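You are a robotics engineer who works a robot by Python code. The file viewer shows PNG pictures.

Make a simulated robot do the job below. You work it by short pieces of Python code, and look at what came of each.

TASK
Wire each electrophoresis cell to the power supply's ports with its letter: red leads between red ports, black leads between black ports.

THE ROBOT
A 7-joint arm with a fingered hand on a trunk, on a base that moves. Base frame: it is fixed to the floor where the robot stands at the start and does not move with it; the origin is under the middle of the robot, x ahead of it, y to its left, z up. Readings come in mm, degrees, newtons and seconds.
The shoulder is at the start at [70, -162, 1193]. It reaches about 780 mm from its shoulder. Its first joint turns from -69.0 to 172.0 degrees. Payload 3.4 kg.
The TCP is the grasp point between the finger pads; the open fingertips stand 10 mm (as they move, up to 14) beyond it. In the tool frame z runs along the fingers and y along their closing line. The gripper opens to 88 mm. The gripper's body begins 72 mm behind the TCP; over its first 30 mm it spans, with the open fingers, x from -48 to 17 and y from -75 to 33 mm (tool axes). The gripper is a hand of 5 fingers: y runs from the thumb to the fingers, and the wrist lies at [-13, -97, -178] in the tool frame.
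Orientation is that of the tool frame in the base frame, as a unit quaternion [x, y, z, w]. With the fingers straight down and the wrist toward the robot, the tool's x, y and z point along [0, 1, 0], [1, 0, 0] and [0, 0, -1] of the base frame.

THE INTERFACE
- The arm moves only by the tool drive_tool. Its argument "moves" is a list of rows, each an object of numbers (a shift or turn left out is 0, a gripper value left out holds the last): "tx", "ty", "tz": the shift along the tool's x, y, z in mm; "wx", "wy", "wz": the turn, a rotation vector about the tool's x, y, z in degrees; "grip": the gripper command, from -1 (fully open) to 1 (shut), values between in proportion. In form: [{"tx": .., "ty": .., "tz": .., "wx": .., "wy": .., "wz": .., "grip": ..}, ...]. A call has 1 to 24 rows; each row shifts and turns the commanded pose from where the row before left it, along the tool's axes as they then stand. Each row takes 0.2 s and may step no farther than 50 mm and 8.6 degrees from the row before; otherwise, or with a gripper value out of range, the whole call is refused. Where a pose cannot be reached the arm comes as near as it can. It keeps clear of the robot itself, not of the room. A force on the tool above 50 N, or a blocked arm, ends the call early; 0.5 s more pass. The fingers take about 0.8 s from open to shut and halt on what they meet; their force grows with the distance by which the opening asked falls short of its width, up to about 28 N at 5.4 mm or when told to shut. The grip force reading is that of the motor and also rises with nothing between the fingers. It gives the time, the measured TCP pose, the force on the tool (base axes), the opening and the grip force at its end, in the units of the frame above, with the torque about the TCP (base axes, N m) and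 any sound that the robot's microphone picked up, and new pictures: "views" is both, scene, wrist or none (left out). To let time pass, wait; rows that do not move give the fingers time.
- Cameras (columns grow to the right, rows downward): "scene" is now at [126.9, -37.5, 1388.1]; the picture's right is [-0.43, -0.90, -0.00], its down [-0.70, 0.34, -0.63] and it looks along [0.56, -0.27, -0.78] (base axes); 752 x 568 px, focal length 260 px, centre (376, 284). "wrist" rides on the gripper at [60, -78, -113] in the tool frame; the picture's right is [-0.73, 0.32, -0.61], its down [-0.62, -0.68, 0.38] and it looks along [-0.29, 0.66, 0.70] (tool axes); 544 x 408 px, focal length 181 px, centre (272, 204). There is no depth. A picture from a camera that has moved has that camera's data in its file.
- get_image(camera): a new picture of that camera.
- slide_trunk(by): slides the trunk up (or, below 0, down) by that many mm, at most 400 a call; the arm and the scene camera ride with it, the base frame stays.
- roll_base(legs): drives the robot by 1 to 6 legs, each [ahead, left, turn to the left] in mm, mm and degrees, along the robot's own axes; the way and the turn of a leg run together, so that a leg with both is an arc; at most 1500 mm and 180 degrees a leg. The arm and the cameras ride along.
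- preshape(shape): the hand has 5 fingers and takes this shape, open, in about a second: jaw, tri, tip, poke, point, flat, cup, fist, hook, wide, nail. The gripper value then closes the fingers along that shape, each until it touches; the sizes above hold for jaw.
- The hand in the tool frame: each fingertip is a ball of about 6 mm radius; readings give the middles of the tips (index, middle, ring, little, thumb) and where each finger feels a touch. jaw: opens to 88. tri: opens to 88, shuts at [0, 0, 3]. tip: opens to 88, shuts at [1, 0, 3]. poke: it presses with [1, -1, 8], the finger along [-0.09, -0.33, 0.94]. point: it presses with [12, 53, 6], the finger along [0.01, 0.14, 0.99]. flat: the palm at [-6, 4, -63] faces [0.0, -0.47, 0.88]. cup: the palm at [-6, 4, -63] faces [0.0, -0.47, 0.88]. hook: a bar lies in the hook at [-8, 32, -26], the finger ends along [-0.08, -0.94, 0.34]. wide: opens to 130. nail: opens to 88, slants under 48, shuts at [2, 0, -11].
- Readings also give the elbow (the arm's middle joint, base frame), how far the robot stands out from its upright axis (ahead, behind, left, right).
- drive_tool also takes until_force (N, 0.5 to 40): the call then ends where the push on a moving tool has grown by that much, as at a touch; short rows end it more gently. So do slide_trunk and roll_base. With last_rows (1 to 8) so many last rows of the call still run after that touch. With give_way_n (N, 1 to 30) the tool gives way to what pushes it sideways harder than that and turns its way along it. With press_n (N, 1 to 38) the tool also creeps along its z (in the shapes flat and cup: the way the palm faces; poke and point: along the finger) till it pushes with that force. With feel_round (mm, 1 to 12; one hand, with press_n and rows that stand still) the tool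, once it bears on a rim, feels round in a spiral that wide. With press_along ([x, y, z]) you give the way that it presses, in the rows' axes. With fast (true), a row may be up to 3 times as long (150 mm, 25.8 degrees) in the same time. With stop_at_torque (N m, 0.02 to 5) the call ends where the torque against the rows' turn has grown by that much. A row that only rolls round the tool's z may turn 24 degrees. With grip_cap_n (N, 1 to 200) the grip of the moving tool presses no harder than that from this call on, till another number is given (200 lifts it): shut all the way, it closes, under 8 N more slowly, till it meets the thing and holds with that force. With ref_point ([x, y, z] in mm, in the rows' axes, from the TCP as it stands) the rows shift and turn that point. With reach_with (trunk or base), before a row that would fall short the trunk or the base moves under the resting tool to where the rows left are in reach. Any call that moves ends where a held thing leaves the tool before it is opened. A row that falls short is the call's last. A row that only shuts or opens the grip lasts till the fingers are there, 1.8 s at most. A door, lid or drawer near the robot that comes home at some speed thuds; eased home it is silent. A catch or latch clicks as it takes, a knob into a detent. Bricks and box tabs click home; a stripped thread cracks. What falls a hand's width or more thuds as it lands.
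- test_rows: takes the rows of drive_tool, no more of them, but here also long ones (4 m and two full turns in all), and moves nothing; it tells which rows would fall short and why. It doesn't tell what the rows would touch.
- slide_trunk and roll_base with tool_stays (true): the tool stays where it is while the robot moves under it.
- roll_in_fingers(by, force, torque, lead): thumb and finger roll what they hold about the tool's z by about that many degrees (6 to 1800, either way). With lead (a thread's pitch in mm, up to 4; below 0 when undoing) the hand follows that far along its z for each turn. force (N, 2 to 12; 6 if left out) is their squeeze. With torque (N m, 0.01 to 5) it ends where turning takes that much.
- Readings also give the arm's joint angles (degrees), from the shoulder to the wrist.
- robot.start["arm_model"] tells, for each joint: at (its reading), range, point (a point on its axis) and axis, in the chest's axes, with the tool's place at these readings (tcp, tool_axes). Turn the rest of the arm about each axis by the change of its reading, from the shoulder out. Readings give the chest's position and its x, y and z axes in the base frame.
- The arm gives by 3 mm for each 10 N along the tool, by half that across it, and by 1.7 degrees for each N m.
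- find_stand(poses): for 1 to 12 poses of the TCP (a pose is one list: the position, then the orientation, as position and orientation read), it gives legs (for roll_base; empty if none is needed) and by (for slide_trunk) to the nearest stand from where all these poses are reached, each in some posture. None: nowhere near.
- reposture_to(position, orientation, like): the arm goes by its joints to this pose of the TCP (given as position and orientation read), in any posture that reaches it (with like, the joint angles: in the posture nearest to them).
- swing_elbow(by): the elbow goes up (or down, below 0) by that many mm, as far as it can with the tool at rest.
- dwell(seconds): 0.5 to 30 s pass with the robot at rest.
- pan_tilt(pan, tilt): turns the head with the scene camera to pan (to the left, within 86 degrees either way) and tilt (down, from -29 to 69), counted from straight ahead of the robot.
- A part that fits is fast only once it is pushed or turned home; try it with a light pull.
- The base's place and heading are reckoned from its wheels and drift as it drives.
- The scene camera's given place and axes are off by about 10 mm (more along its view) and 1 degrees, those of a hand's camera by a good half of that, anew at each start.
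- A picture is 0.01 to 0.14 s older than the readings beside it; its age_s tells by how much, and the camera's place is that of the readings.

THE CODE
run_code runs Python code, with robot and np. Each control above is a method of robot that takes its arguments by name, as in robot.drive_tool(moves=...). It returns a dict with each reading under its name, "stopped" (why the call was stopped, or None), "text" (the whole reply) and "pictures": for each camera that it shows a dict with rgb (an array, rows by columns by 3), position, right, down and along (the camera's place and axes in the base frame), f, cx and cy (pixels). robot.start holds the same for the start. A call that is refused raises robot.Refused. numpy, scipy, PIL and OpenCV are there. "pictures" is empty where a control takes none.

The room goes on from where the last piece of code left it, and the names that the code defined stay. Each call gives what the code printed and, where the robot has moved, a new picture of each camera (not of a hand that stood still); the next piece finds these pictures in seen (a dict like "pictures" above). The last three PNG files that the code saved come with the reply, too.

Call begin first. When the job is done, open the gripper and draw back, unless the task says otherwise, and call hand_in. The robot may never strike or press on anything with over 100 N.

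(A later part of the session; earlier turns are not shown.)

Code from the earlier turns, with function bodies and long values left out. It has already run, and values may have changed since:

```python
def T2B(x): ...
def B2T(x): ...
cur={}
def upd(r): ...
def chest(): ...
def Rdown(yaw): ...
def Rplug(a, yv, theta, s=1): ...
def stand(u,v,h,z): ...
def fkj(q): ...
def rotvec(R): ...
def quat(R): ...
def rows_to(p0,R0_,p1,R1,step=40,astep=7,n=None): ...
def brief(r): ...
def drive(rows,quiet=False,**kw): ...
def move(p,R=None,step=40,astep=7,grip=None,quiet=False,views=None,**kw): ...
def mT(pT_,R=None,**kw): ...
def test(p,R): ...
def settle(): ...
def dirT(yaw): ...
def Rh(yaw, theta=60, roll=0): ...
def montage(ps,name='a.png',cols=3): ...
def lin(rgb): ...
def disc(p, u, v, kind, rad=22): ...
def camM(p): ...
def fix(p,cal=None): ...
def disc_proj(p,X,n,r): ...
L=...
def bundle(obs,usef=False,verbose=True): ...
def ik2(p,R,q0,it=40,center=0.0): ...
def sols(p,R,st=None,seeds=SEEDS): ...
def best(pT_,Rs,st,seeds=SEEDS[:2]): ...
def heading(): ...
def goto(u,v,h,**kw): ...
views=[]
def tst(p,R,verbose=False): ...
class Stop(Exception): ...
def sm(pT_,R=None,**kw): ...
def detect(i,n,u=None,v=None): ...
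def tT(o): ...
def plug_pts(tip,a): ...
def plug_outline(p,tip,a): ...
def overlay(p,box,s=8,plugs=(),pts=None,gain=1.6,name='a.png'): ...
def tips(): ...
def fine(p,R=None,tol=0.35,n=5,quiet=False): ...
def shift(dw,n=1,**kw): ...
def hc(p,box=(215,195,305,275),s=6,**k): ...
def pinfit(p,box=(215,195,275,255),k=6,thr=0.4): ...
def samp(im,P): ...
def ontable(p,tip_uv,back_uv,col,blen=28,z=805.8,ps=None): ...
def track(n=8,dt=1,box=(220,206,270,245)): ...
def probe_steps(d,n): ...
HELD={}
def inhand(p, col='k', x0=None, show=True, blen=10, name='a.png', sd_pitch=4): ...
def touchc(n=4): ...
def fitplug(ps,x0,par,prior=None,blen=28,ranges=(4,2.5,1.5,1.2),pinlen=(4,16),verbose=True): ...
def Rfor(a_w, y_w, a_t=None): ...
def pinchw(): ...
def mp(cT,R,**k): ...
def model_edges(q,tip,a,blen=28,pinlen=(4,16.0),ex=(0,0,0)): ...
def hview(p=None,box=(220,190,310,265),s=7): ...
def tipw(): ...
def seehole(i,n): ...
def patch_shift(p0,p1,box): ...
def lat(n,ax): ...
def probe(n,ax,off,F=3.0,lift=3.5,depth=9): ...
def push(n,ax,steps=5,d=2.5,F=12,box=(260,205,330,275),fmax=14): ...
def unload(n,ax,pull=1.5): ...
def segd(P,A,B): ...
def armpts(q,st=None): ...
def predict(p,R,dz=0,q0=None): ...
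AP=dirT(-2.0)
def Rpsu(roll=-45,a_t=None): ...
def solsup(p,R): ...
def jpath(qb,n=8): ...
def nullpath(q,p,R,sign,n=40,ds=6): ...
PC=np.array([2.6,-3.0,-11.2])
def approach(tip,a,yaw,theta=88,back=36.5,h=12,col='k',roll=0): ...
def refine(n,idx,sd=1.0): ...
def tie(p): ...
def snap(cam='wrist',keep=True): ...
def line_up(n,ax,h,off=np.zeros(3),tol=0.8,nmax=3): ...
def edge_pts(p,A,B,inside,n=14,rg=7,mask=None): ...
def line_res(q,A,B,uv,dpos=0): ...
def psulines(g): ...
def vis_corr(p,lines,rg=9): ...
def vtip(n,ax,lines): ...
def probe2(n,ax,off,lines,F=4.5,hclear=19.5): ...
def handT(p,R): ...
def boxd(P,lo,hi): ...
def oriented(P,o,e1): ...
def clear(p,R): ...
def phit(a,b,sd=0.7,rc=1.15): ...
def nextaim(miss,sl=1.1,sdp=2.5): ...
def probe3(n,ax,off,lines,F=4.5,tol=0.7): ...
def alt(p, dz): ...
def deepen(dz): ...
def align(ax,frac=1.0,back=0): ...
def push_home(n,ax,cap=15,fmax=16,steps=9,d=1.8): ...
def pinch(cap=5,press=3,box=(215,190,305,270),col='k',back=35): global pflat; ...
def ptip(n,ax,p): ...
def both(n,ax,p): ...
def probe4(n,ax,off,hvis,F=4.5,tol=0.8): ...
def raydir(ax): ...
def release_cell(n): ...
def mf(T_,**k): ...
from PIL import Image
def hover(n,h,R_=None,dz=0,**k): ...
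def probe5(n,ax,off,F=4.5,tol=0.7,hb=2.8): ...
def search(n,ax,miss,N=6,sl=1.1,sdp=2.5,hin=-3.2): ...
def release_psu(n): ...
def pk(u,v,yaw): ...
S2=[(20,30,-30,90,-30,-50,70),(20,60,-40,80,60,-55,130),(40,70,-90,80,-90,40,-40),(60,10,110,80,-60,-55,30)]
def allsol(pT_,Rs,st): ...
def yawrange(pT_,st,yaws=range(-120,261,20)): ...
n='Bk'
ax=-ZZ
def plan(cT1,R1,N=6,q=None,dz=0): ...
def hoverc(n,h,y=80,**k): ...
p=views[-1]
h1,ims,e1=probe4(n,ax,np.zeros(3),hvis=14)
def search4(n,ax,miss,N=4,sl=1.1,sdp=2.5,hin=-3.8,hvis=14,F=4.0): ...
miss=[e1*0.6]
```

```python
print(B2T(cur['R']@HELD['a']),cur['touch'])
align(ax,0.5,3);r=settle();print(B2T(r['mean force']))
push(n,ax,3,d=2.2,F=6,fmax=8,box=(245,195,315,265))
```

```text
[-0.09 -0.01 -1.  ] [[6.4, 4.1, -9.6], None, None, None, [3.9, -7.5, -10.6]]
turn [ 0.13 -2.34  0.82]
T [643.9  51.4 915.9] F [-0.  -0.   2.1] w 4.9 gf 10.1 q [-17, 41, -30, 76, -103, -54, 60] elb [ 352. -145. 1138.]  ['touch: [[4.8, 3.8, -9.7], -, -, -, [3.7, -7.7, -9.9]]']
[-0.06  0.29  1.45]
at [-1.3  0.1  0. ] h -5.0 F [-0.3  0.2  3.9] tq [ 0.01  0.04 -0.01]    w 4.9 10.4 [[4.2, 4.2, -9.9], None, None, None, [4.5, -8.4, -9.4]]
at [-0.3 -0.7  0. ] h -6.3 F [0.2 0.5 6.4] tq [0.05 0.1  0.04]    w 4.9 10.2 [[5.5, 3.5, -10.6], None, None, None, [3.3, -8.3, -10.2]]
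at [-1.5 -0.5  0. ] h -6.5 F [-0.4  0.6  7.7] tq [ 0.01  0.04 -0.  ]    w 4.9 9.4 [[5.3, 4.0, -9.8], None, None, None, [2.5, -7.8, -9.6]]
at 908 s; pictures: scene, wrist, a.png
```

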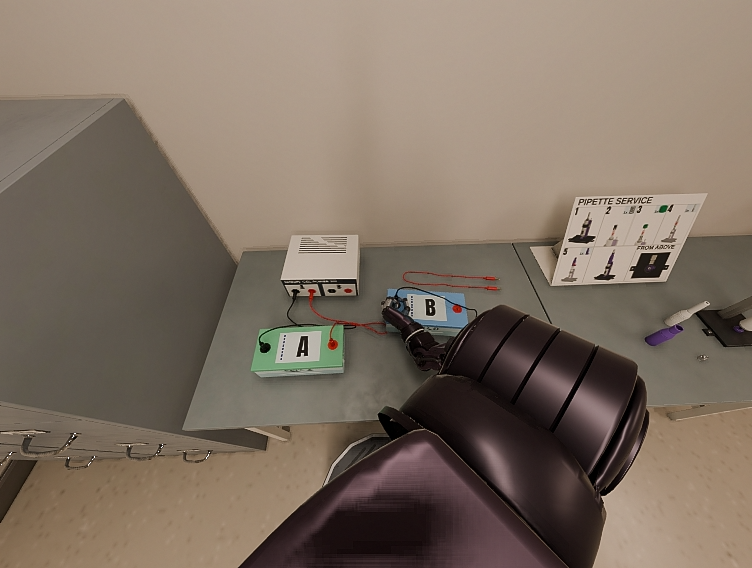

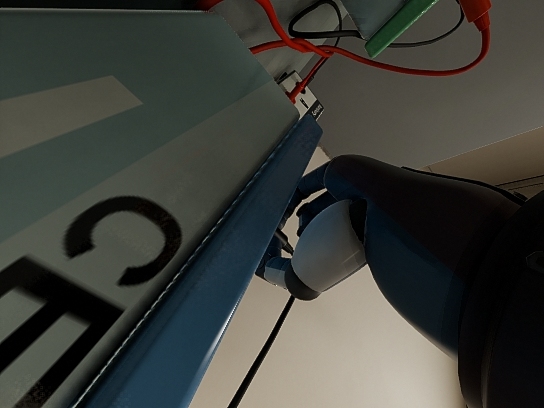

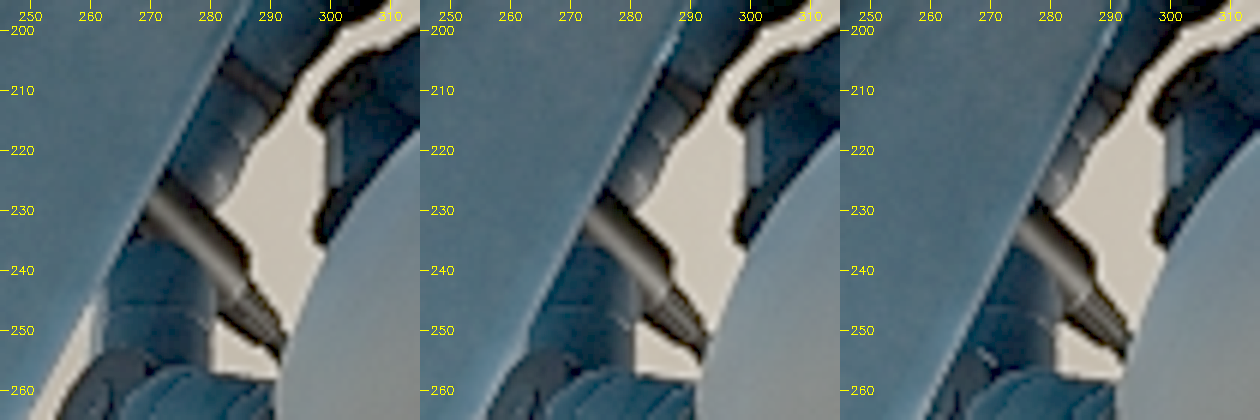

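```python
p=snap(keep=False)
print(B2T(cur['R']@HELD['a']),B2T(cur['p']+cur['R']@touchc()-L[n]),clear(cur['p'],cur['R']))
overlay(p,(235,190,315,270),12,[(L[n]+ax*6.5,ax)],gain=2.5)
```

```text
[-0.04 -0.   -1.  ] [ 0.2   1.45 30.98] {'table': (34, 19), 'cellB': (13, 3)}
at 909 s; pictures: scene, wrist, a.png
```

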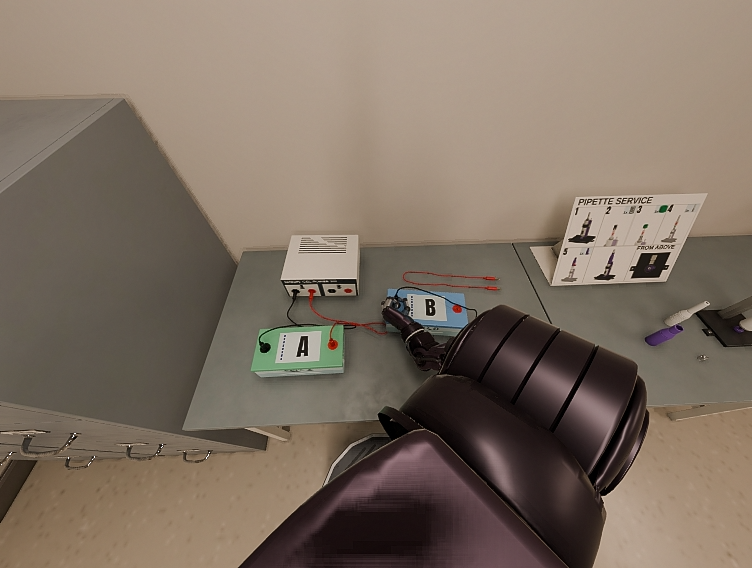

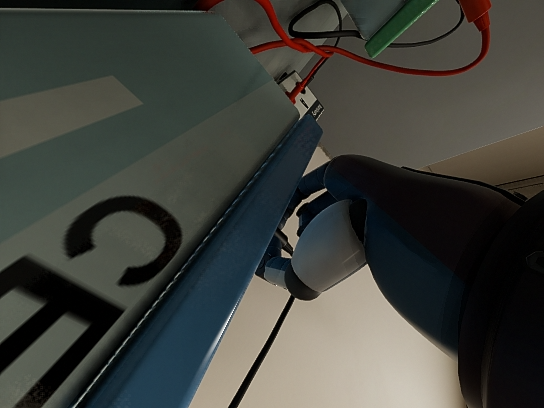

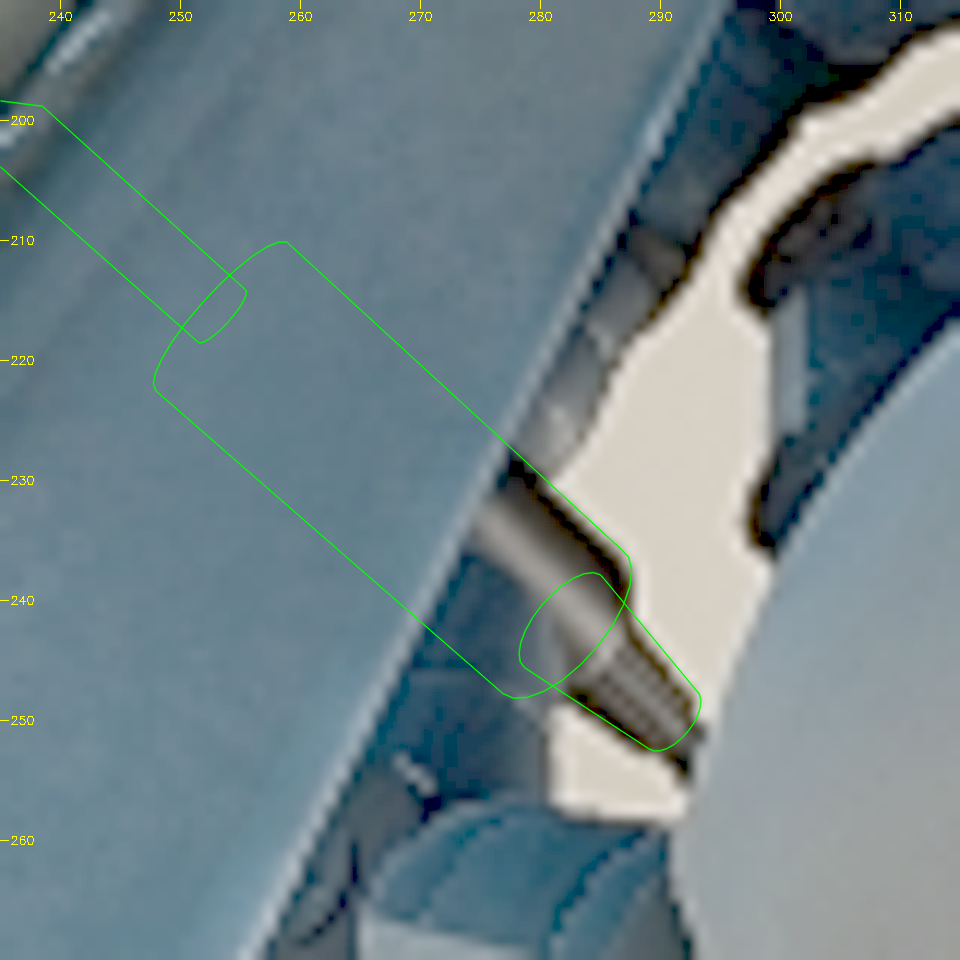

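```python
sn=push_home(n,ax,cap=14,fmax=15,steps=9);print(sn,clear(cur['p'],cur['R']))
p=snap(keep=False);overlay(p,(235,190,335,290),9,[(L[n]+ax*17.5,ax)],gain=2.5)
```

```text
at [-0.1 -2.2  0. ] h -8.3 F [-1.5 -0.6  8.3] tq [-0.01  0.09 -0.06]  w 5.2 13.7 [2.0, 4.3, -8.9] [2.6, -7.7, -10.0]
at [-0.4 -0.8  0. ] h -9.6 F [-1.8 -0.9  9.2] tq [-0.01  0.12 -0.04]  w 5.2 14.5 [1.9, 4.4, -8.8] [2.9, -8.1, -10.6]
at [ 0.1 -0.5  0. ] h -10.6 F [-2.1  0.  11.1] tq [ 0.04  0.1  -0.03]  w 5.2 13.9 [3.0, 3.8, -10.7] [1.9, -8.1, -10.8]
at [-1.6 -0.3  0. ] h -13.4 F [-2.8  0.3 12.9] tq [ 0.04  0.12 -0.05]  w 4.7 13.6 [1.5, 3.1, -9.0] [0.4, -7.6, -10.4]
at [-1.9 -0.2  0. ] h -14.6 F [-3.6 -0.4 15.2] tq [ 0.02  0.17 -0.02]  w 4.8 14.0 [3.2, 3.7, -10.2] [0.3, -8.0, -11.1]
False {'table': (25, 19), 'cellB': (5, 3)}
at 916 s; pictures: scene, wrist, a.png
```

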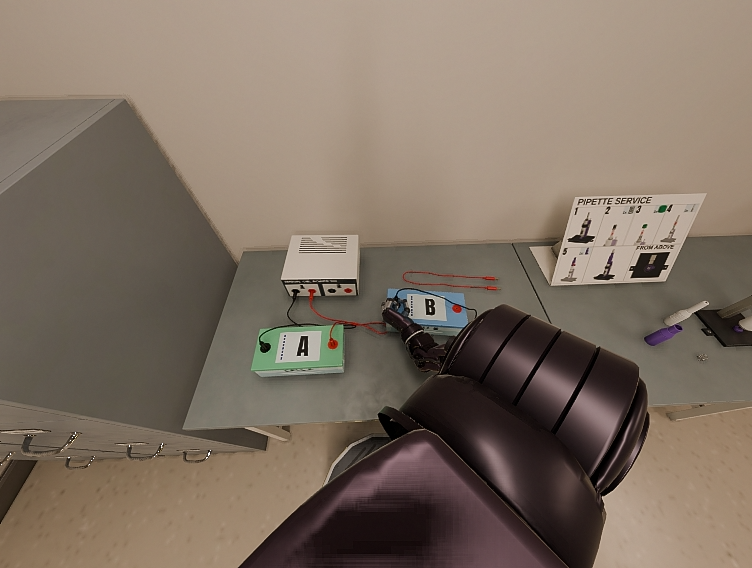

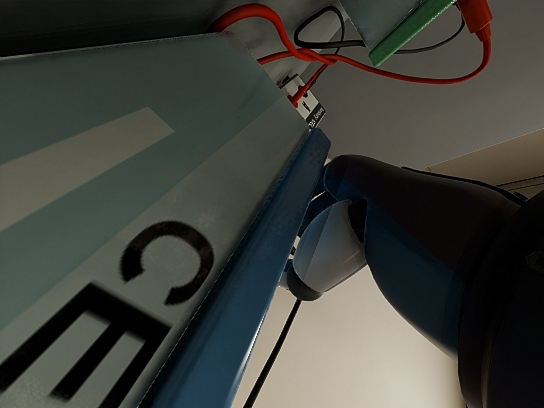

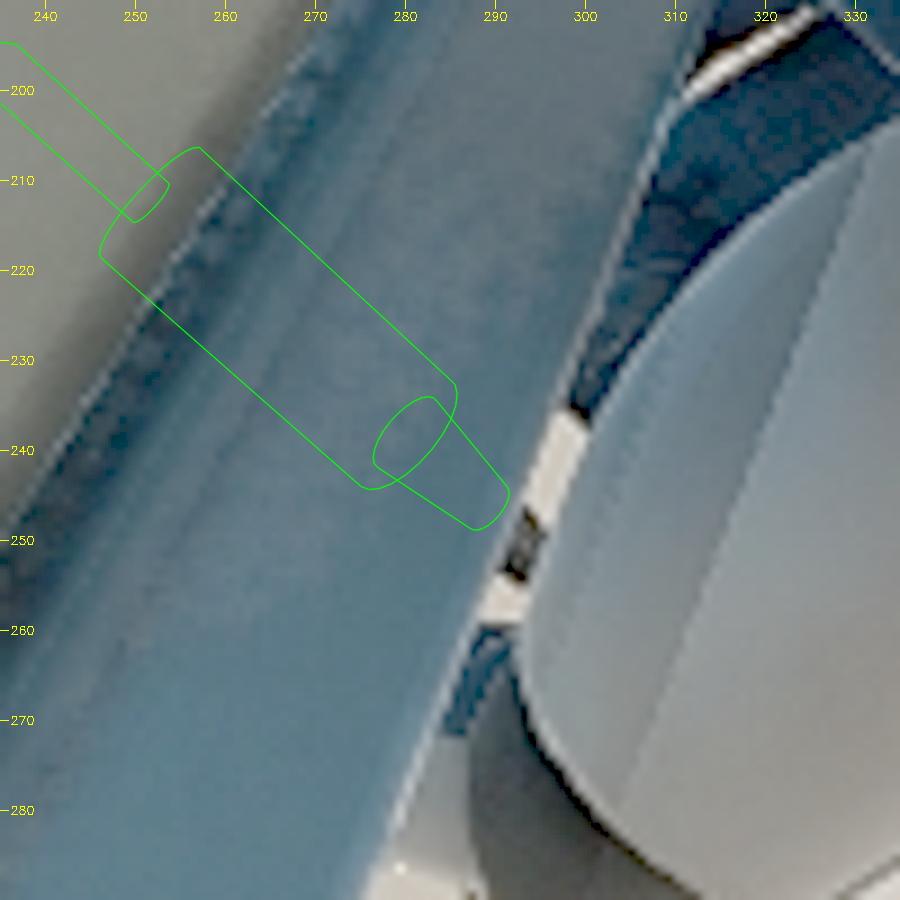

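```python
def relieve(ax,k=0.45,N=2):
    for i in range(N):
        r=settle();F=np.array(r['mean force']);Fl=F-ax*(F@ax)
        if np.linalg.norm(Fl)<1.5: break
        shift(Fl*k,1,quiet=True)
    r=settle();print('relieved',B2T(r['mean force']).round(1),'h',round(lat(n,ax)[1],1),r.get('heard') or '',r.get('touch'))
relieve(ax)
sn=push_home(n,ax,cap=15,fmax=17,steps=4,d=1.5);print(sn,clear(cur['p'],cur['R']),cur['touch'])
```

```text
relieved [-0.9  0.8  9.6] h -15.5  [[3.0, 3.6, -9.7], None, None, None, [2.0, -8.3, -10.7]]
at [-2.6 -1.5  0. ] h -17.6 F [-1.5  0.3  7.7] tq [ 0.    0.09 -0.03]  w 5.4 14.6 [3.2, 3.4, -10.2] [2.7, -8.2, -11.3]
at [-3.8 -2.1  0. ] h -18.8 F [-1.1  1.1  8.2] tq [-0.    0.09  0.04] snap w 5.4 14.7 [2.6, 3.9, -9.9] [3.7, -8.3, -10.6]
at [-2.4 -1.5  0. ] h -20.1 F [-1.1 -0.1 10. ] tq [ 0.01  0.09 -0.04]  w 5.1 14.7 [1.8, 4.2, -8.9] [2.0, -7.8, -10.8]
True {'table': (20, 19), 'cellB': (-1, 3)} [[1.8, 4.2, -8.9], None, None, None, [2.0, -7.8, -10.8]]
at 923 s; pictures: scene, wrist
```

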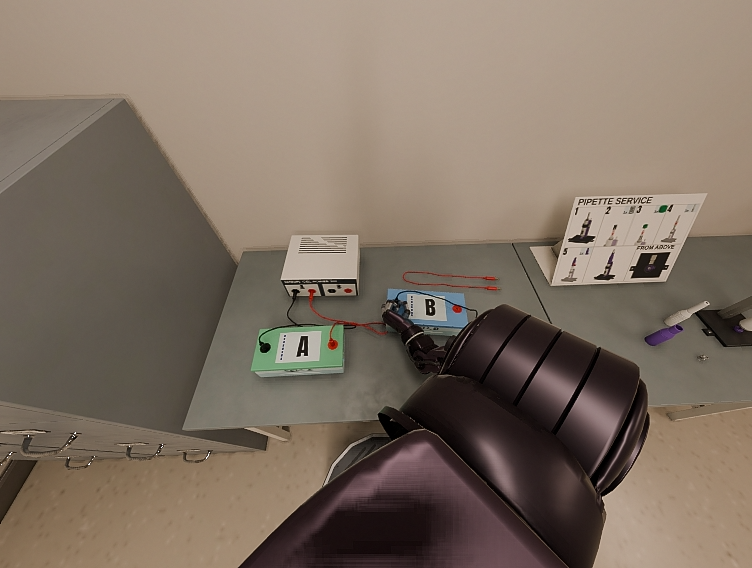

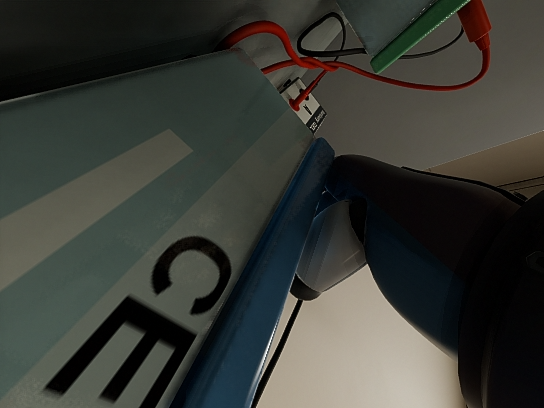

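```python
release_cell(n)
```

```text
h -20.1 F [-1.5 -0.3  9.8] 
  h -19.7 F [-2.  -0.2  6.2] 
  h -18.2 F [-1.2 -0.2  0.4] 
  h -18.0 F [-2.3  0.2 -2.3] 
T [641.   51.6 901.4] F [-0.8  0.1 -1. ] w 26.2 gf 0.0 q [-15, 39, -32, 71, -105, -55, 62] elb [ 352. -134. 1130.]  
T [618.4  55.3 948.3] F [-1.   0.5  0.2] w 26.2 gf 0.0 q [-25, 43, -26, 90, -98, -54, 50] elb [ 340. -166. 1152.]
at 931 s; pictures: scene, wrist, a.png
```

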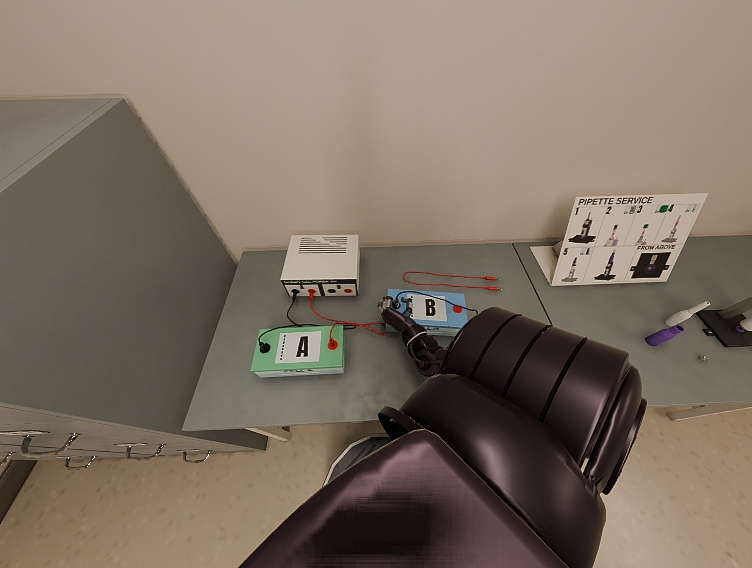

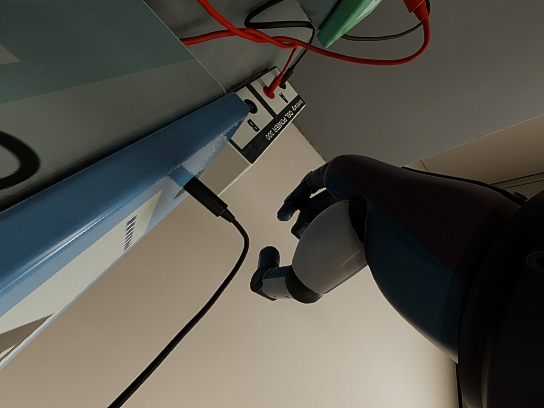

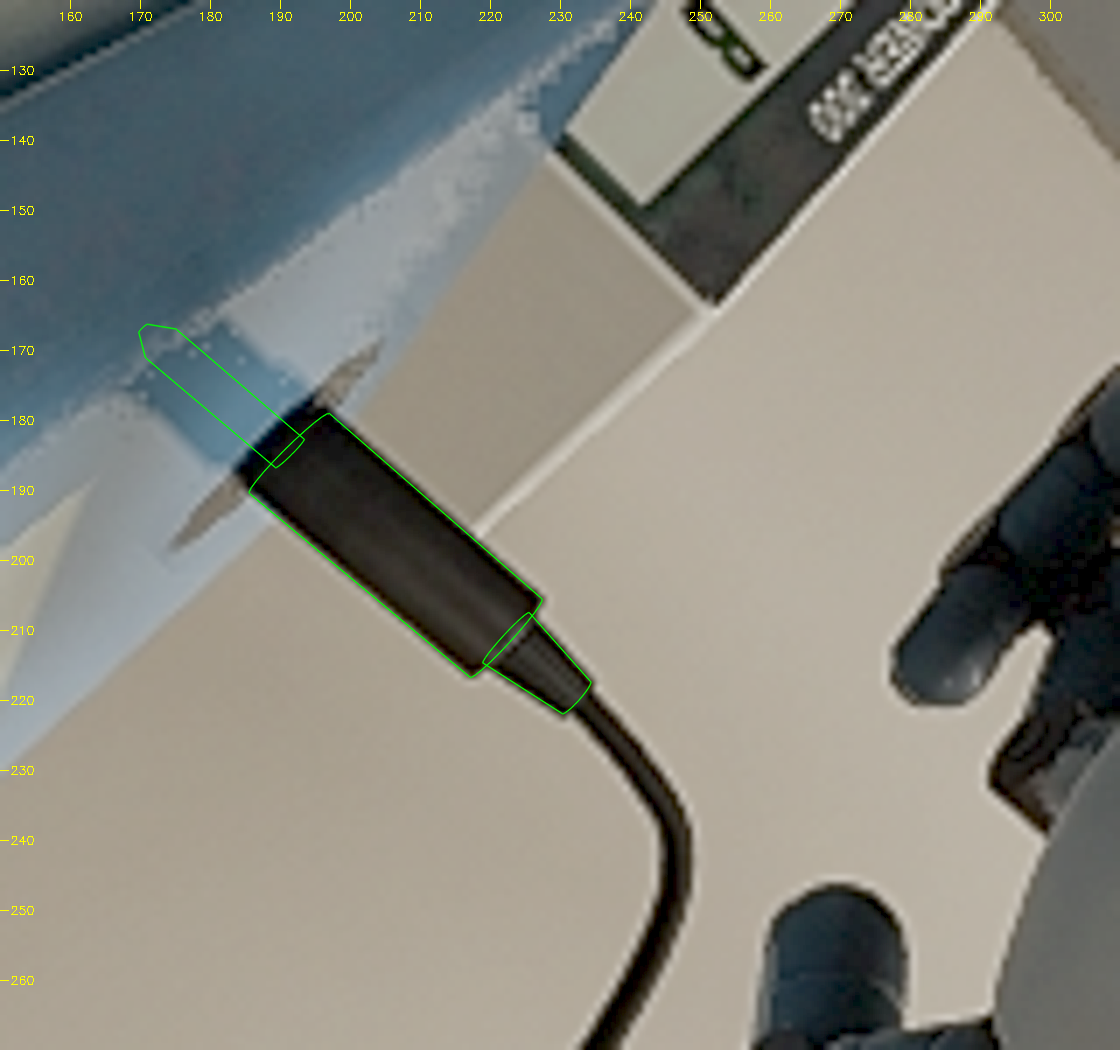

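```python
sm((570,50,1000),quiet=True)
for pT_,R_ in [((450,-30,940),Rh(80,75)),((420,-60,890),Rh(80,82))]:
    print(predict(T2B(pT_),R_)[:3],clear(T2B(pT_),R_));sm(pT_,R_,grip=0.5);settle();p=snap()
    if pT_[2]>900: p0=p
Image.fromarray(p0['rgb']).resize((1088,816)).save('w0.png')
overlay(p,(150,170,330,320),6,[(T2B((414,-19,805.6)),dirT(80))],gain=1.8)
```

```text
(array([-66.,  33.,  12., 130., -17., -43.,  98.]), np.float64(7.1), array([ 212., -247., 1244.])) {}
T [449.5 -29.9 937.8] F [ 0.4  0.1 -0.2] w 22.3 gf 0.1 q [-66, 32, 12, 130, -17, -43, 97] elb [ 205. -243. 1247.]  
   err [-0.5  0.1 -2.2] [ 0.2 -0.  -0.2]
(array([-64.,  27.,   7., 121., -25., -41.,  96.]), np.float64(0.0), array([ 182., -233., 1229.])) {}
T [420.8 -59.3 890.8] F [-0.4 -0.3  0.4] w 22.3 gf 0.0 q [-64, 26, 8, 121, -24, -40, 94] elb [ 181. -227. 1229.]  
   err [0.8 0.7 0.8] [ 0.2 -0.2 -0. ]
at 938 s; pictures: scene, wrist, w0.png, a.png
```

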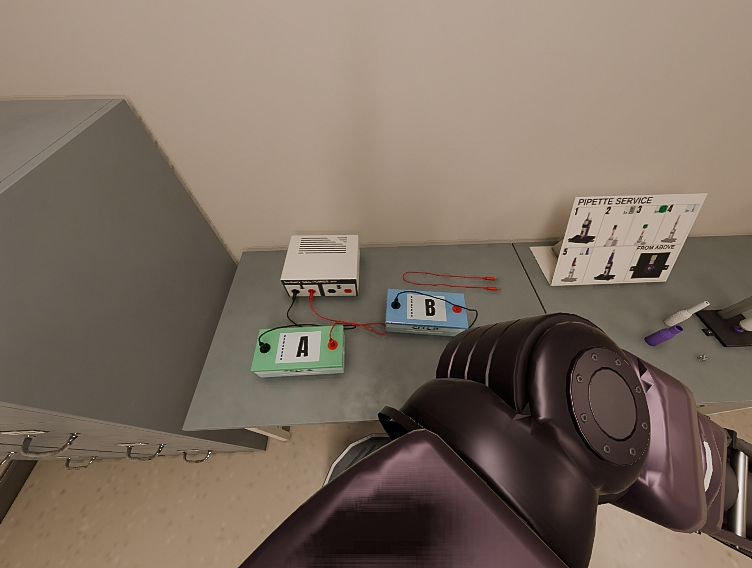

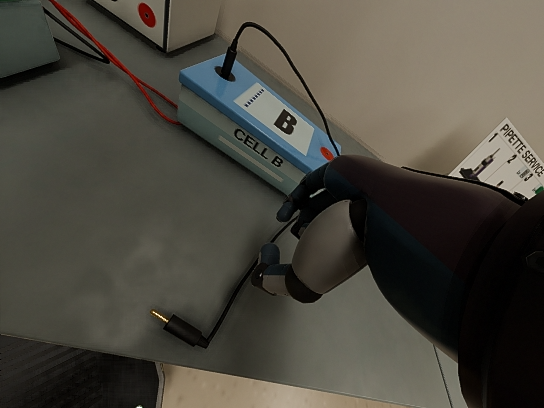

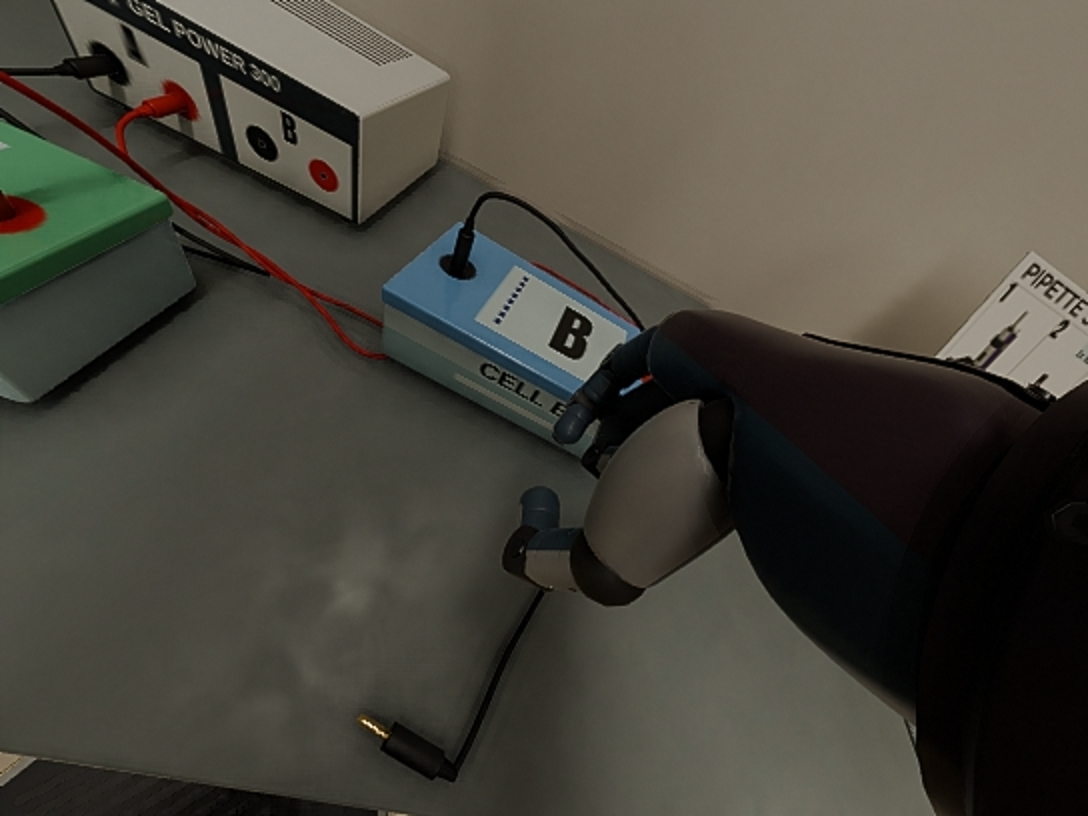

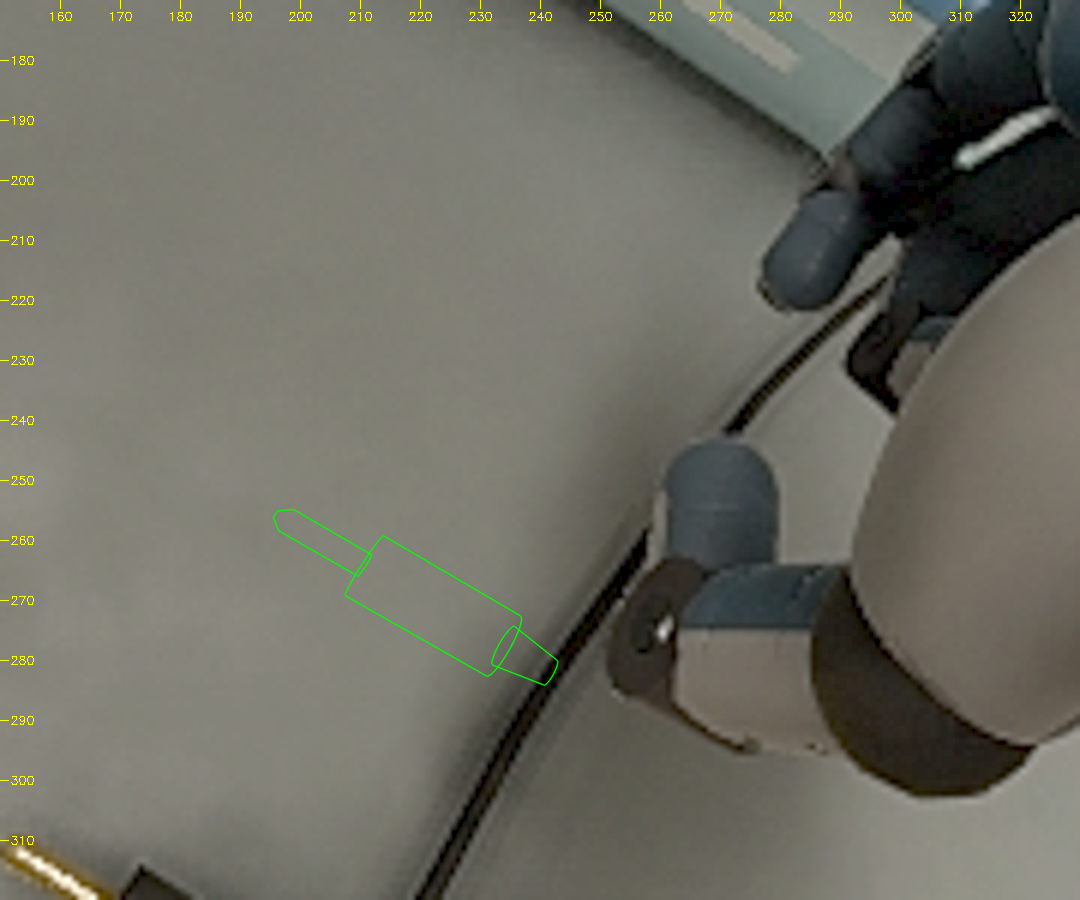

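```python
tI,aI,yI=ontable(p,(151.5,311),(208,344),'k',z=805.6,blen=10)
Rp=Rh(yI,88);tg=tI-aI*36.5-Rp@PC;print(B2T(tg),clear(tg,Rp),predict(tg,Rp)[:3],predict(tg+[0,0,60],Rp)[:3])
overlay(p,(130,280,250,370),8,[(tI,aI)],gain=1.8,name='b.png')
tg,Rp=approach(tI,aI,yI,col='k')
```

```text
fit med px 0.1 n [32] dims [ 0.1   0.01 -0.36]
plug tip [361.06  -4.81] yaw 75.7
[354.44 -43.07 794.32] {'table': (-3, 0)} (array([-53.,   8.,   1., 101., -46., -38.,  98.]), np.float64(0.0), array([ 124., -155., 1166.])) (array([-61.,  12.,   0., 117., -39., -46.,  93.]), np.float64(0.0), array([ 119., -184., 1200.]))
fit med px 0.1 n [34] dims [ 0.1  -0.21 -0.44]
plug tip [359.66  -5.03] yaw 73.9
T [352.9 -43.4 805.2] F [-0.9  0.   0.4] w 22.3 gf 0.0 q [-54, 13, -3, 104, -45, -42, 102] elb [ 136. -168. 1175.]  
   err [-0.2 -0.1 -1.1] [-0.  -0.1  0.1]
fit med px 0.1 n [34] dims [ 0.1  -0.3  -0.55]
plug tip [361.1   -3.77] yaw 73.4
T [355.  -41.9 807.2] F [ 0.4 -0.   1. ] w 22.3 gf 0.0 q [-54, 13, -3, 104, -44, -42, 101] elb [ 138. -169. 1178.]  
   err [0.6 0.1 0.9] [0.1 0.  0.1]
plug at pinch, tool frame [  2.38  -3.67 -11.2 ] [1.8, 16.3, -11.0] [2.1, -16.6, -10.8]
at 943 s; pictures: scene, wrist, b.png, a.png
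```

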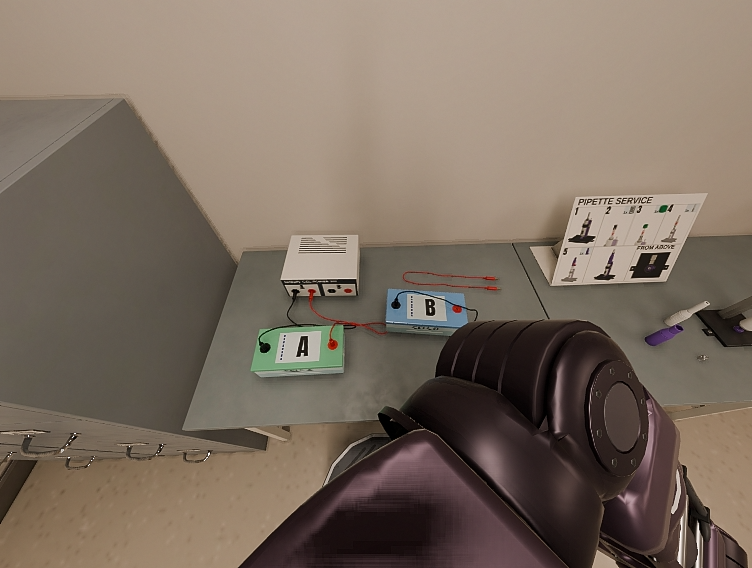

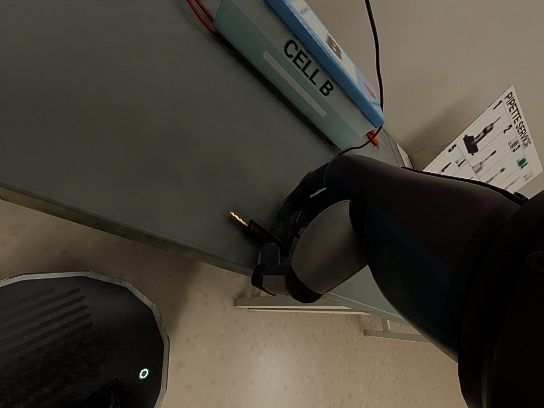

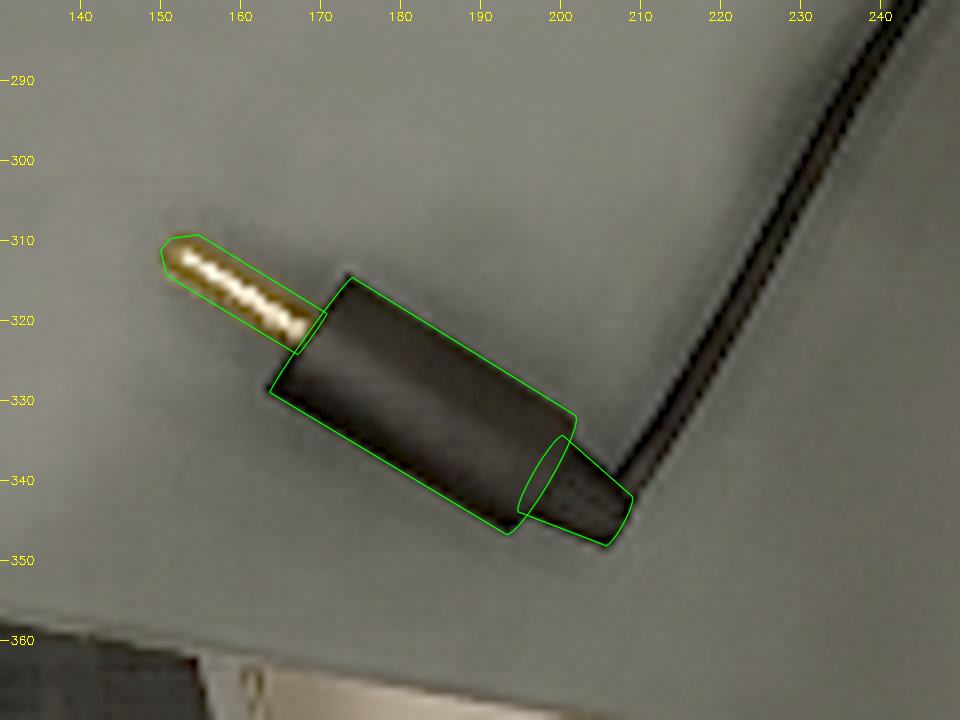

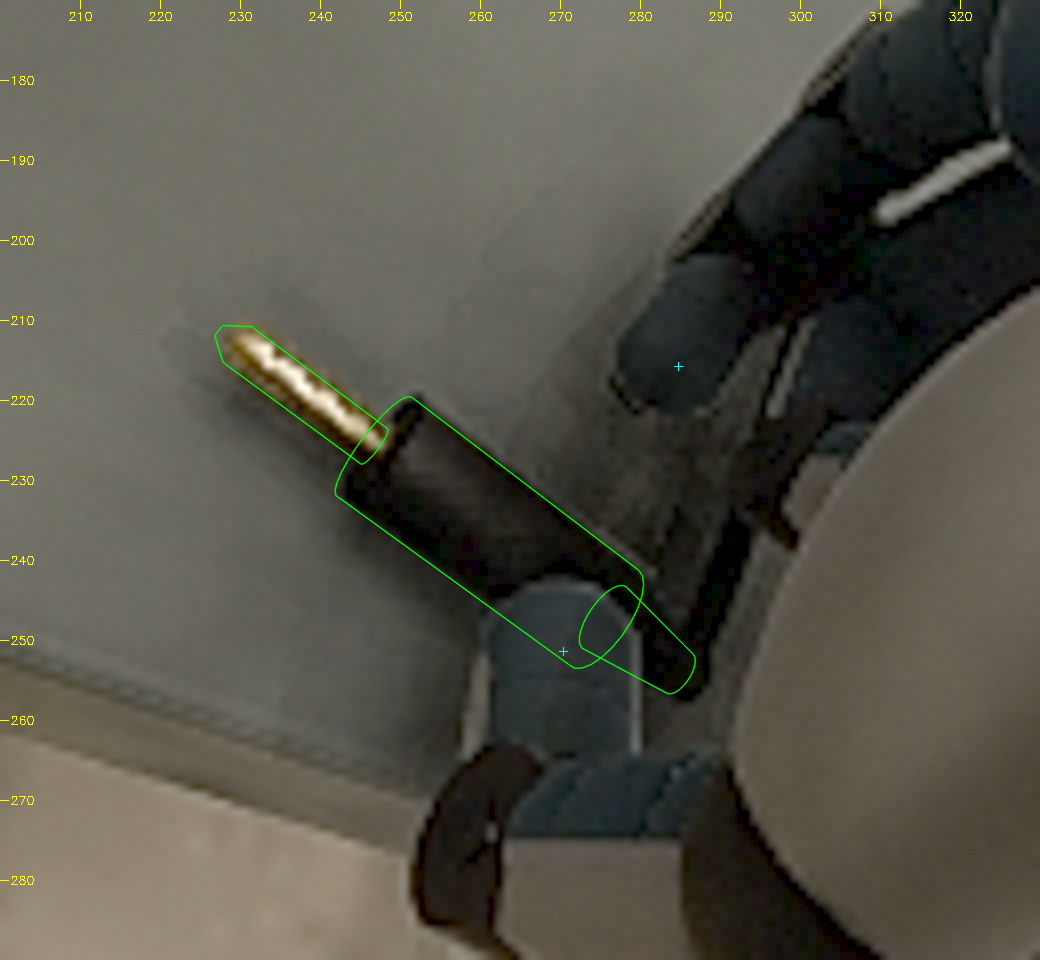

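```python
pinch(press=3.5,col='k')
```

```text
down [355.04 -39.04 795.8 ] stopped in row 13: t None
T [355.3 -39.2 795.7] F [0.2 0.  1.6] w 22.7 gf 0.0 q [-52, 12, -3, 101, -46, -41, 102] elb [ 139. -161. 1167.]  ['touch: [[5.4, 13.4, -4.6], -, -, -, -]']
T [357.4 -40.1 794.1] F [ 0.8 -0.1  3.5] w 10.0 gf 4.8 q [-52, 12, -3, 101, -46, -41, 102] elb [ 139. -161. 1167.]  ['touch: [[4.0, 7.6, -7.7], -, -, -, [0.5, -7.7, -10.8]]']
[2.6, 8.9, -10.5] [2.4, -13.3, -12.5]
T [354.3 -39.9 806.5] F [-0.4  0.4 -0.6] w 5.9 gf 10.0 q [-54, 12, -2, 104, -44, -42, 101] elb [ 136. -167. 1171.]  ['touch: [[4.4, 3.9, -11.2], -, -, -, [2.6, -6.4, -10.0]]']
pinch point [  2.91  -1.68 -11.07]
   held [ -2.7 -11.6  34.2   4.2   1.8] tip [37.  -1.6 -9.1] touch [3.3, 4.3, -11.3] [2.4, -7.6, -11.1] w 6.1
at 951 s; pictures: scene, wrist, a.png
```

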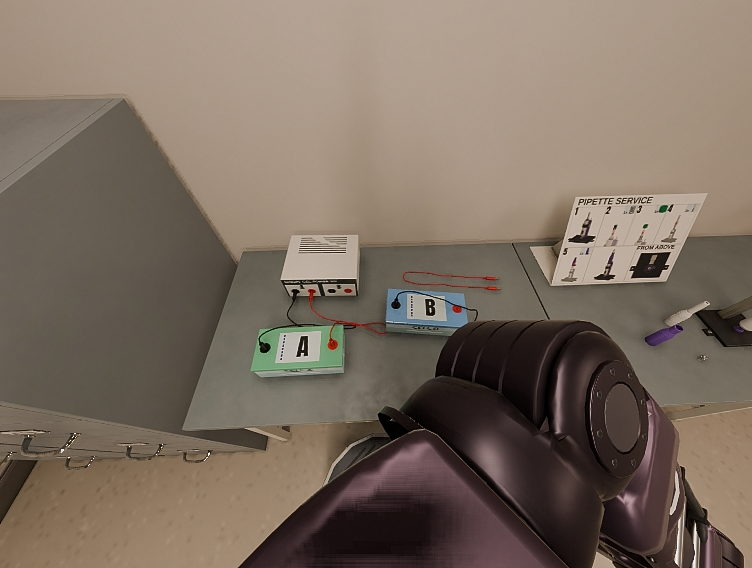

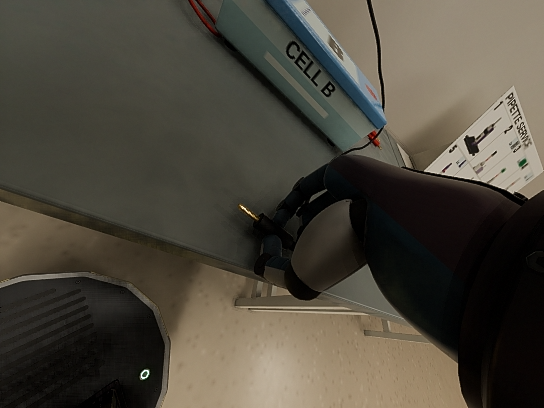

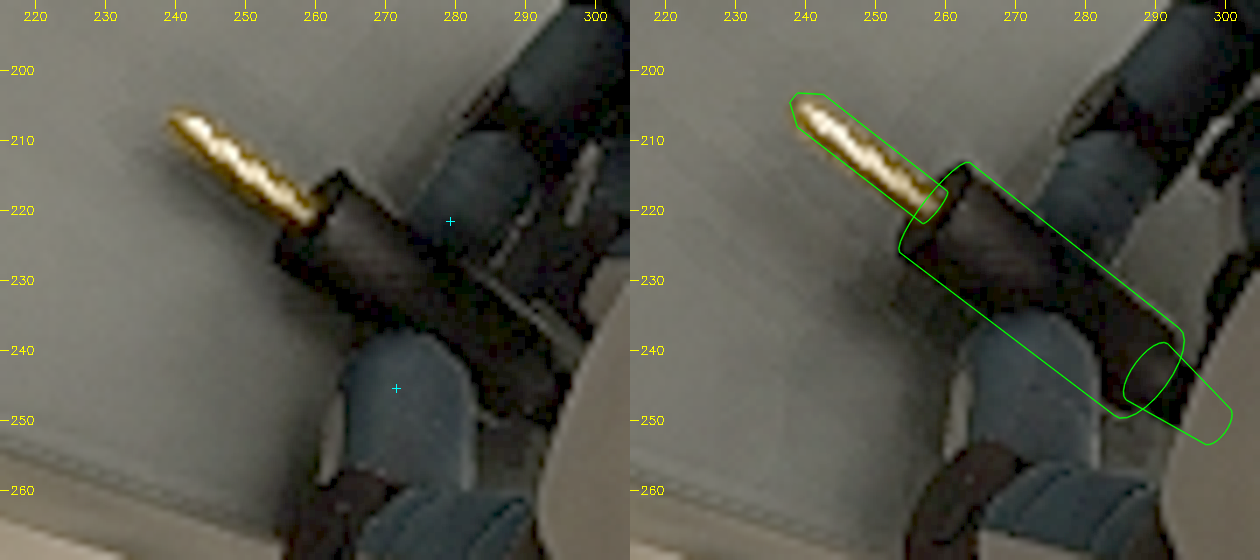

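```python
sm(B2T(cur['p'])+[15,0,60],step=15,astep=4);hview()
n='PBk';ax=AP
WP=[((420,-30,930),Rh(74,88)),((480,10,975),Rh(65,88,-15)),((530,70,975),Rh(45,88,-30)),((570,140,965),Rh(25,88,-40)),((630,210,945),Rpsu(-45)),((645,253,900),Rpsu(-45)),((698,253,841),Rpsu(-45))]
for dz in (0,-60):
    q=np.array(cur['joint angles'])
    for c_,R_ in WP:
        p_=T2B(c_)-R_@HELD['c'];o=predict(p_,R_,dz,q);q=o[0];print(dz,c_,o[:4],clear(p_,R_))
    for s_ in sols(p_,R_,(chest()[0]+[0,0,dz],chest()[1]),S2): print('      ',s_)
```

```text
T [372.1 -41.8 865.3] F [-0.2  1.2  0.7] w 6.1 gf 9.2 q [-60, 17, -1, 120, -35, -50, 94] elb [ 146. -198. 1204.]  ['touch: [[4.2, 3.9, -11.1], -, -, -, [3.3, -6.9, -11.0]]']
   err [ 2.8 -1.9 -1.2] [0. 0. 0.]
   held [ -2.7 -11.2  34.    3.    1.9] tip [36.9 -1.5 -9.4] touch [4.2, 3.9, -11.1] [3.3, -6.9, -11.0] w 6.1
0 (420, -30, 930) (array([-59.,  24.,   4., 131., -22., -63.,  88.]), np.float64(0.0), array([ 180., -216., 1204.]), array([ 323.,  -24., 1096.])) {}
0 (480, 10, 975) (array([-46.,  54.,   4., 136.,  16., -81., 105.]), np.float64(9.7), array([ 349., -230., 1229.]), array([ 427.,   11., 1160.])) {}
0 (530, 70, 975) (array([-18.,  65., -13., 122.,  45., -81., 124.]), np.float64(0.2), array([ 435., -186., 1235.]), array([ 515.,   54., 1166.])) {}
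0 (570, 140, 965) (array([  3.,  57., -23., 108.,  53., -81., 136.]), np.float64(0.2), array([ 456., -135., 1197.]), array([ 565.,  100., 1153.])) {}
0 (630, 210, 945) (array([ 15.,  42., -24.,  92.,  44., -81., 154.]), np.float64(0.0), array([ 457.,  -58., 1150.]), array([ 601.,  160., 1129.])) {}
0 (645, 253, 900) (array([ 23.,  33., -29.,  74.,  40., -75., 149.]), np.float64(0.0), array([ 459.,   -0., 1137.]), array([ 616.,  203., 1084.])) {'psu': (59, 2), 'cellA': (31, 9)}
0 (698, 253, 841) (array([ 37.,  23., -30.,  32.,  44., -57., 127.]), np.float64(0.0), array([ 477.,   82., 1157.]), array([ 669.,  204., 1025.])) {'table': (22, 5), 'psu': (3, 3), 'PAr': (42, 13)}
       (7.0, array([ 35.,  15.,   0.,  32.,  19., -61., 118.]), array([ 460.,  100., 1146.]))
       (7.0, array([ 41.,  27., -53.,  32.,  62., -52., 132.]), array([ 490.,   77., 1170.]))
       (7.0, array([ 49.,  29., -87.,  32., -90.,  43., -45.]), array([ 507.,   81., 1191.]))
       (7.0, array([ 56.,   2., 115.,  32., -79., -46.,  86.]), array([ 471.,  172., 1194.]))
-60 (420, -30, 930) (array([-65.,  27.,  10., 144., -17., -71.,  86.]), np.float64(3.2), array([ 184., -234., 1172.]), array([ 323.,  -25., 1094.])) {}
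-60 (480, 10, 975) (array([-66.,  74.,  21., 144.,  26., -81., 123.]), np.float64(10.9), array([ 418., -232., 1259.]), array([ 433.,    9., 1156.])) {}
-60 (530, 70, 975) (array([-52., 101.,  10., 130.,  58., -59., 146.]), np.float64(0.0), array([ 513., -151., 1329.]), array([ 515.,   54., 1166.])) {}
-60 (570, 140, 965) (array([-66., 117.,  20., 117.,  75., -39., 162.]), np.float64(0.4), array([ 552.,  -73., 1350.]), array([ 565.,  100., 1154.])) {}
-60 (630, 210, 945) (array([-66., 127.,  31., 105.,  76., -36., 172.]), np.float64(132.4), array([ 562.,  -18., 1373.]), array([ 612.,  178., 1205.])) {}
-60 (645, 253, 900) (array([-66., 138.,  32.,  96.,  76., -32., 172.]), np.float64(210.9), array([ 563.,   35., 1389.]), array([ 627.,  229., 1224.])) {'psu': (59, 2), 'cellA': (31, 9)}
-60 (698, 253, 841) (array([-66., 147.,  12.,  81., 135., -10., 147.]), np.float64(238.4), array([ 557.,   76., 1396.]), array([ 687.,  202., 1205.])) {'table': (22, 5), 'psu': (3, 3), 'PAr': (42, 13)}
       (32.0, array([ 57.,  42., -94.,  57., -97.,  46., -27.]), array([ 540.,   33., 1177.]))
       (22.0, array([ 43.,  40., -63.,  57.,  64., -59., 148.]), array([ 517.,   22., 1138.]))
       (11.0, array([ 32.,  31., -31.,  57.,  44., -70., 139.]), array([ 483.,   32., 1097.]))
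       (4.0, array([ 72.,  -4., 130.,  57., -85., -45.,  69.]), array([ 477.,  224., 1203.]))
at 953 s; pictures: scene, wrist
```

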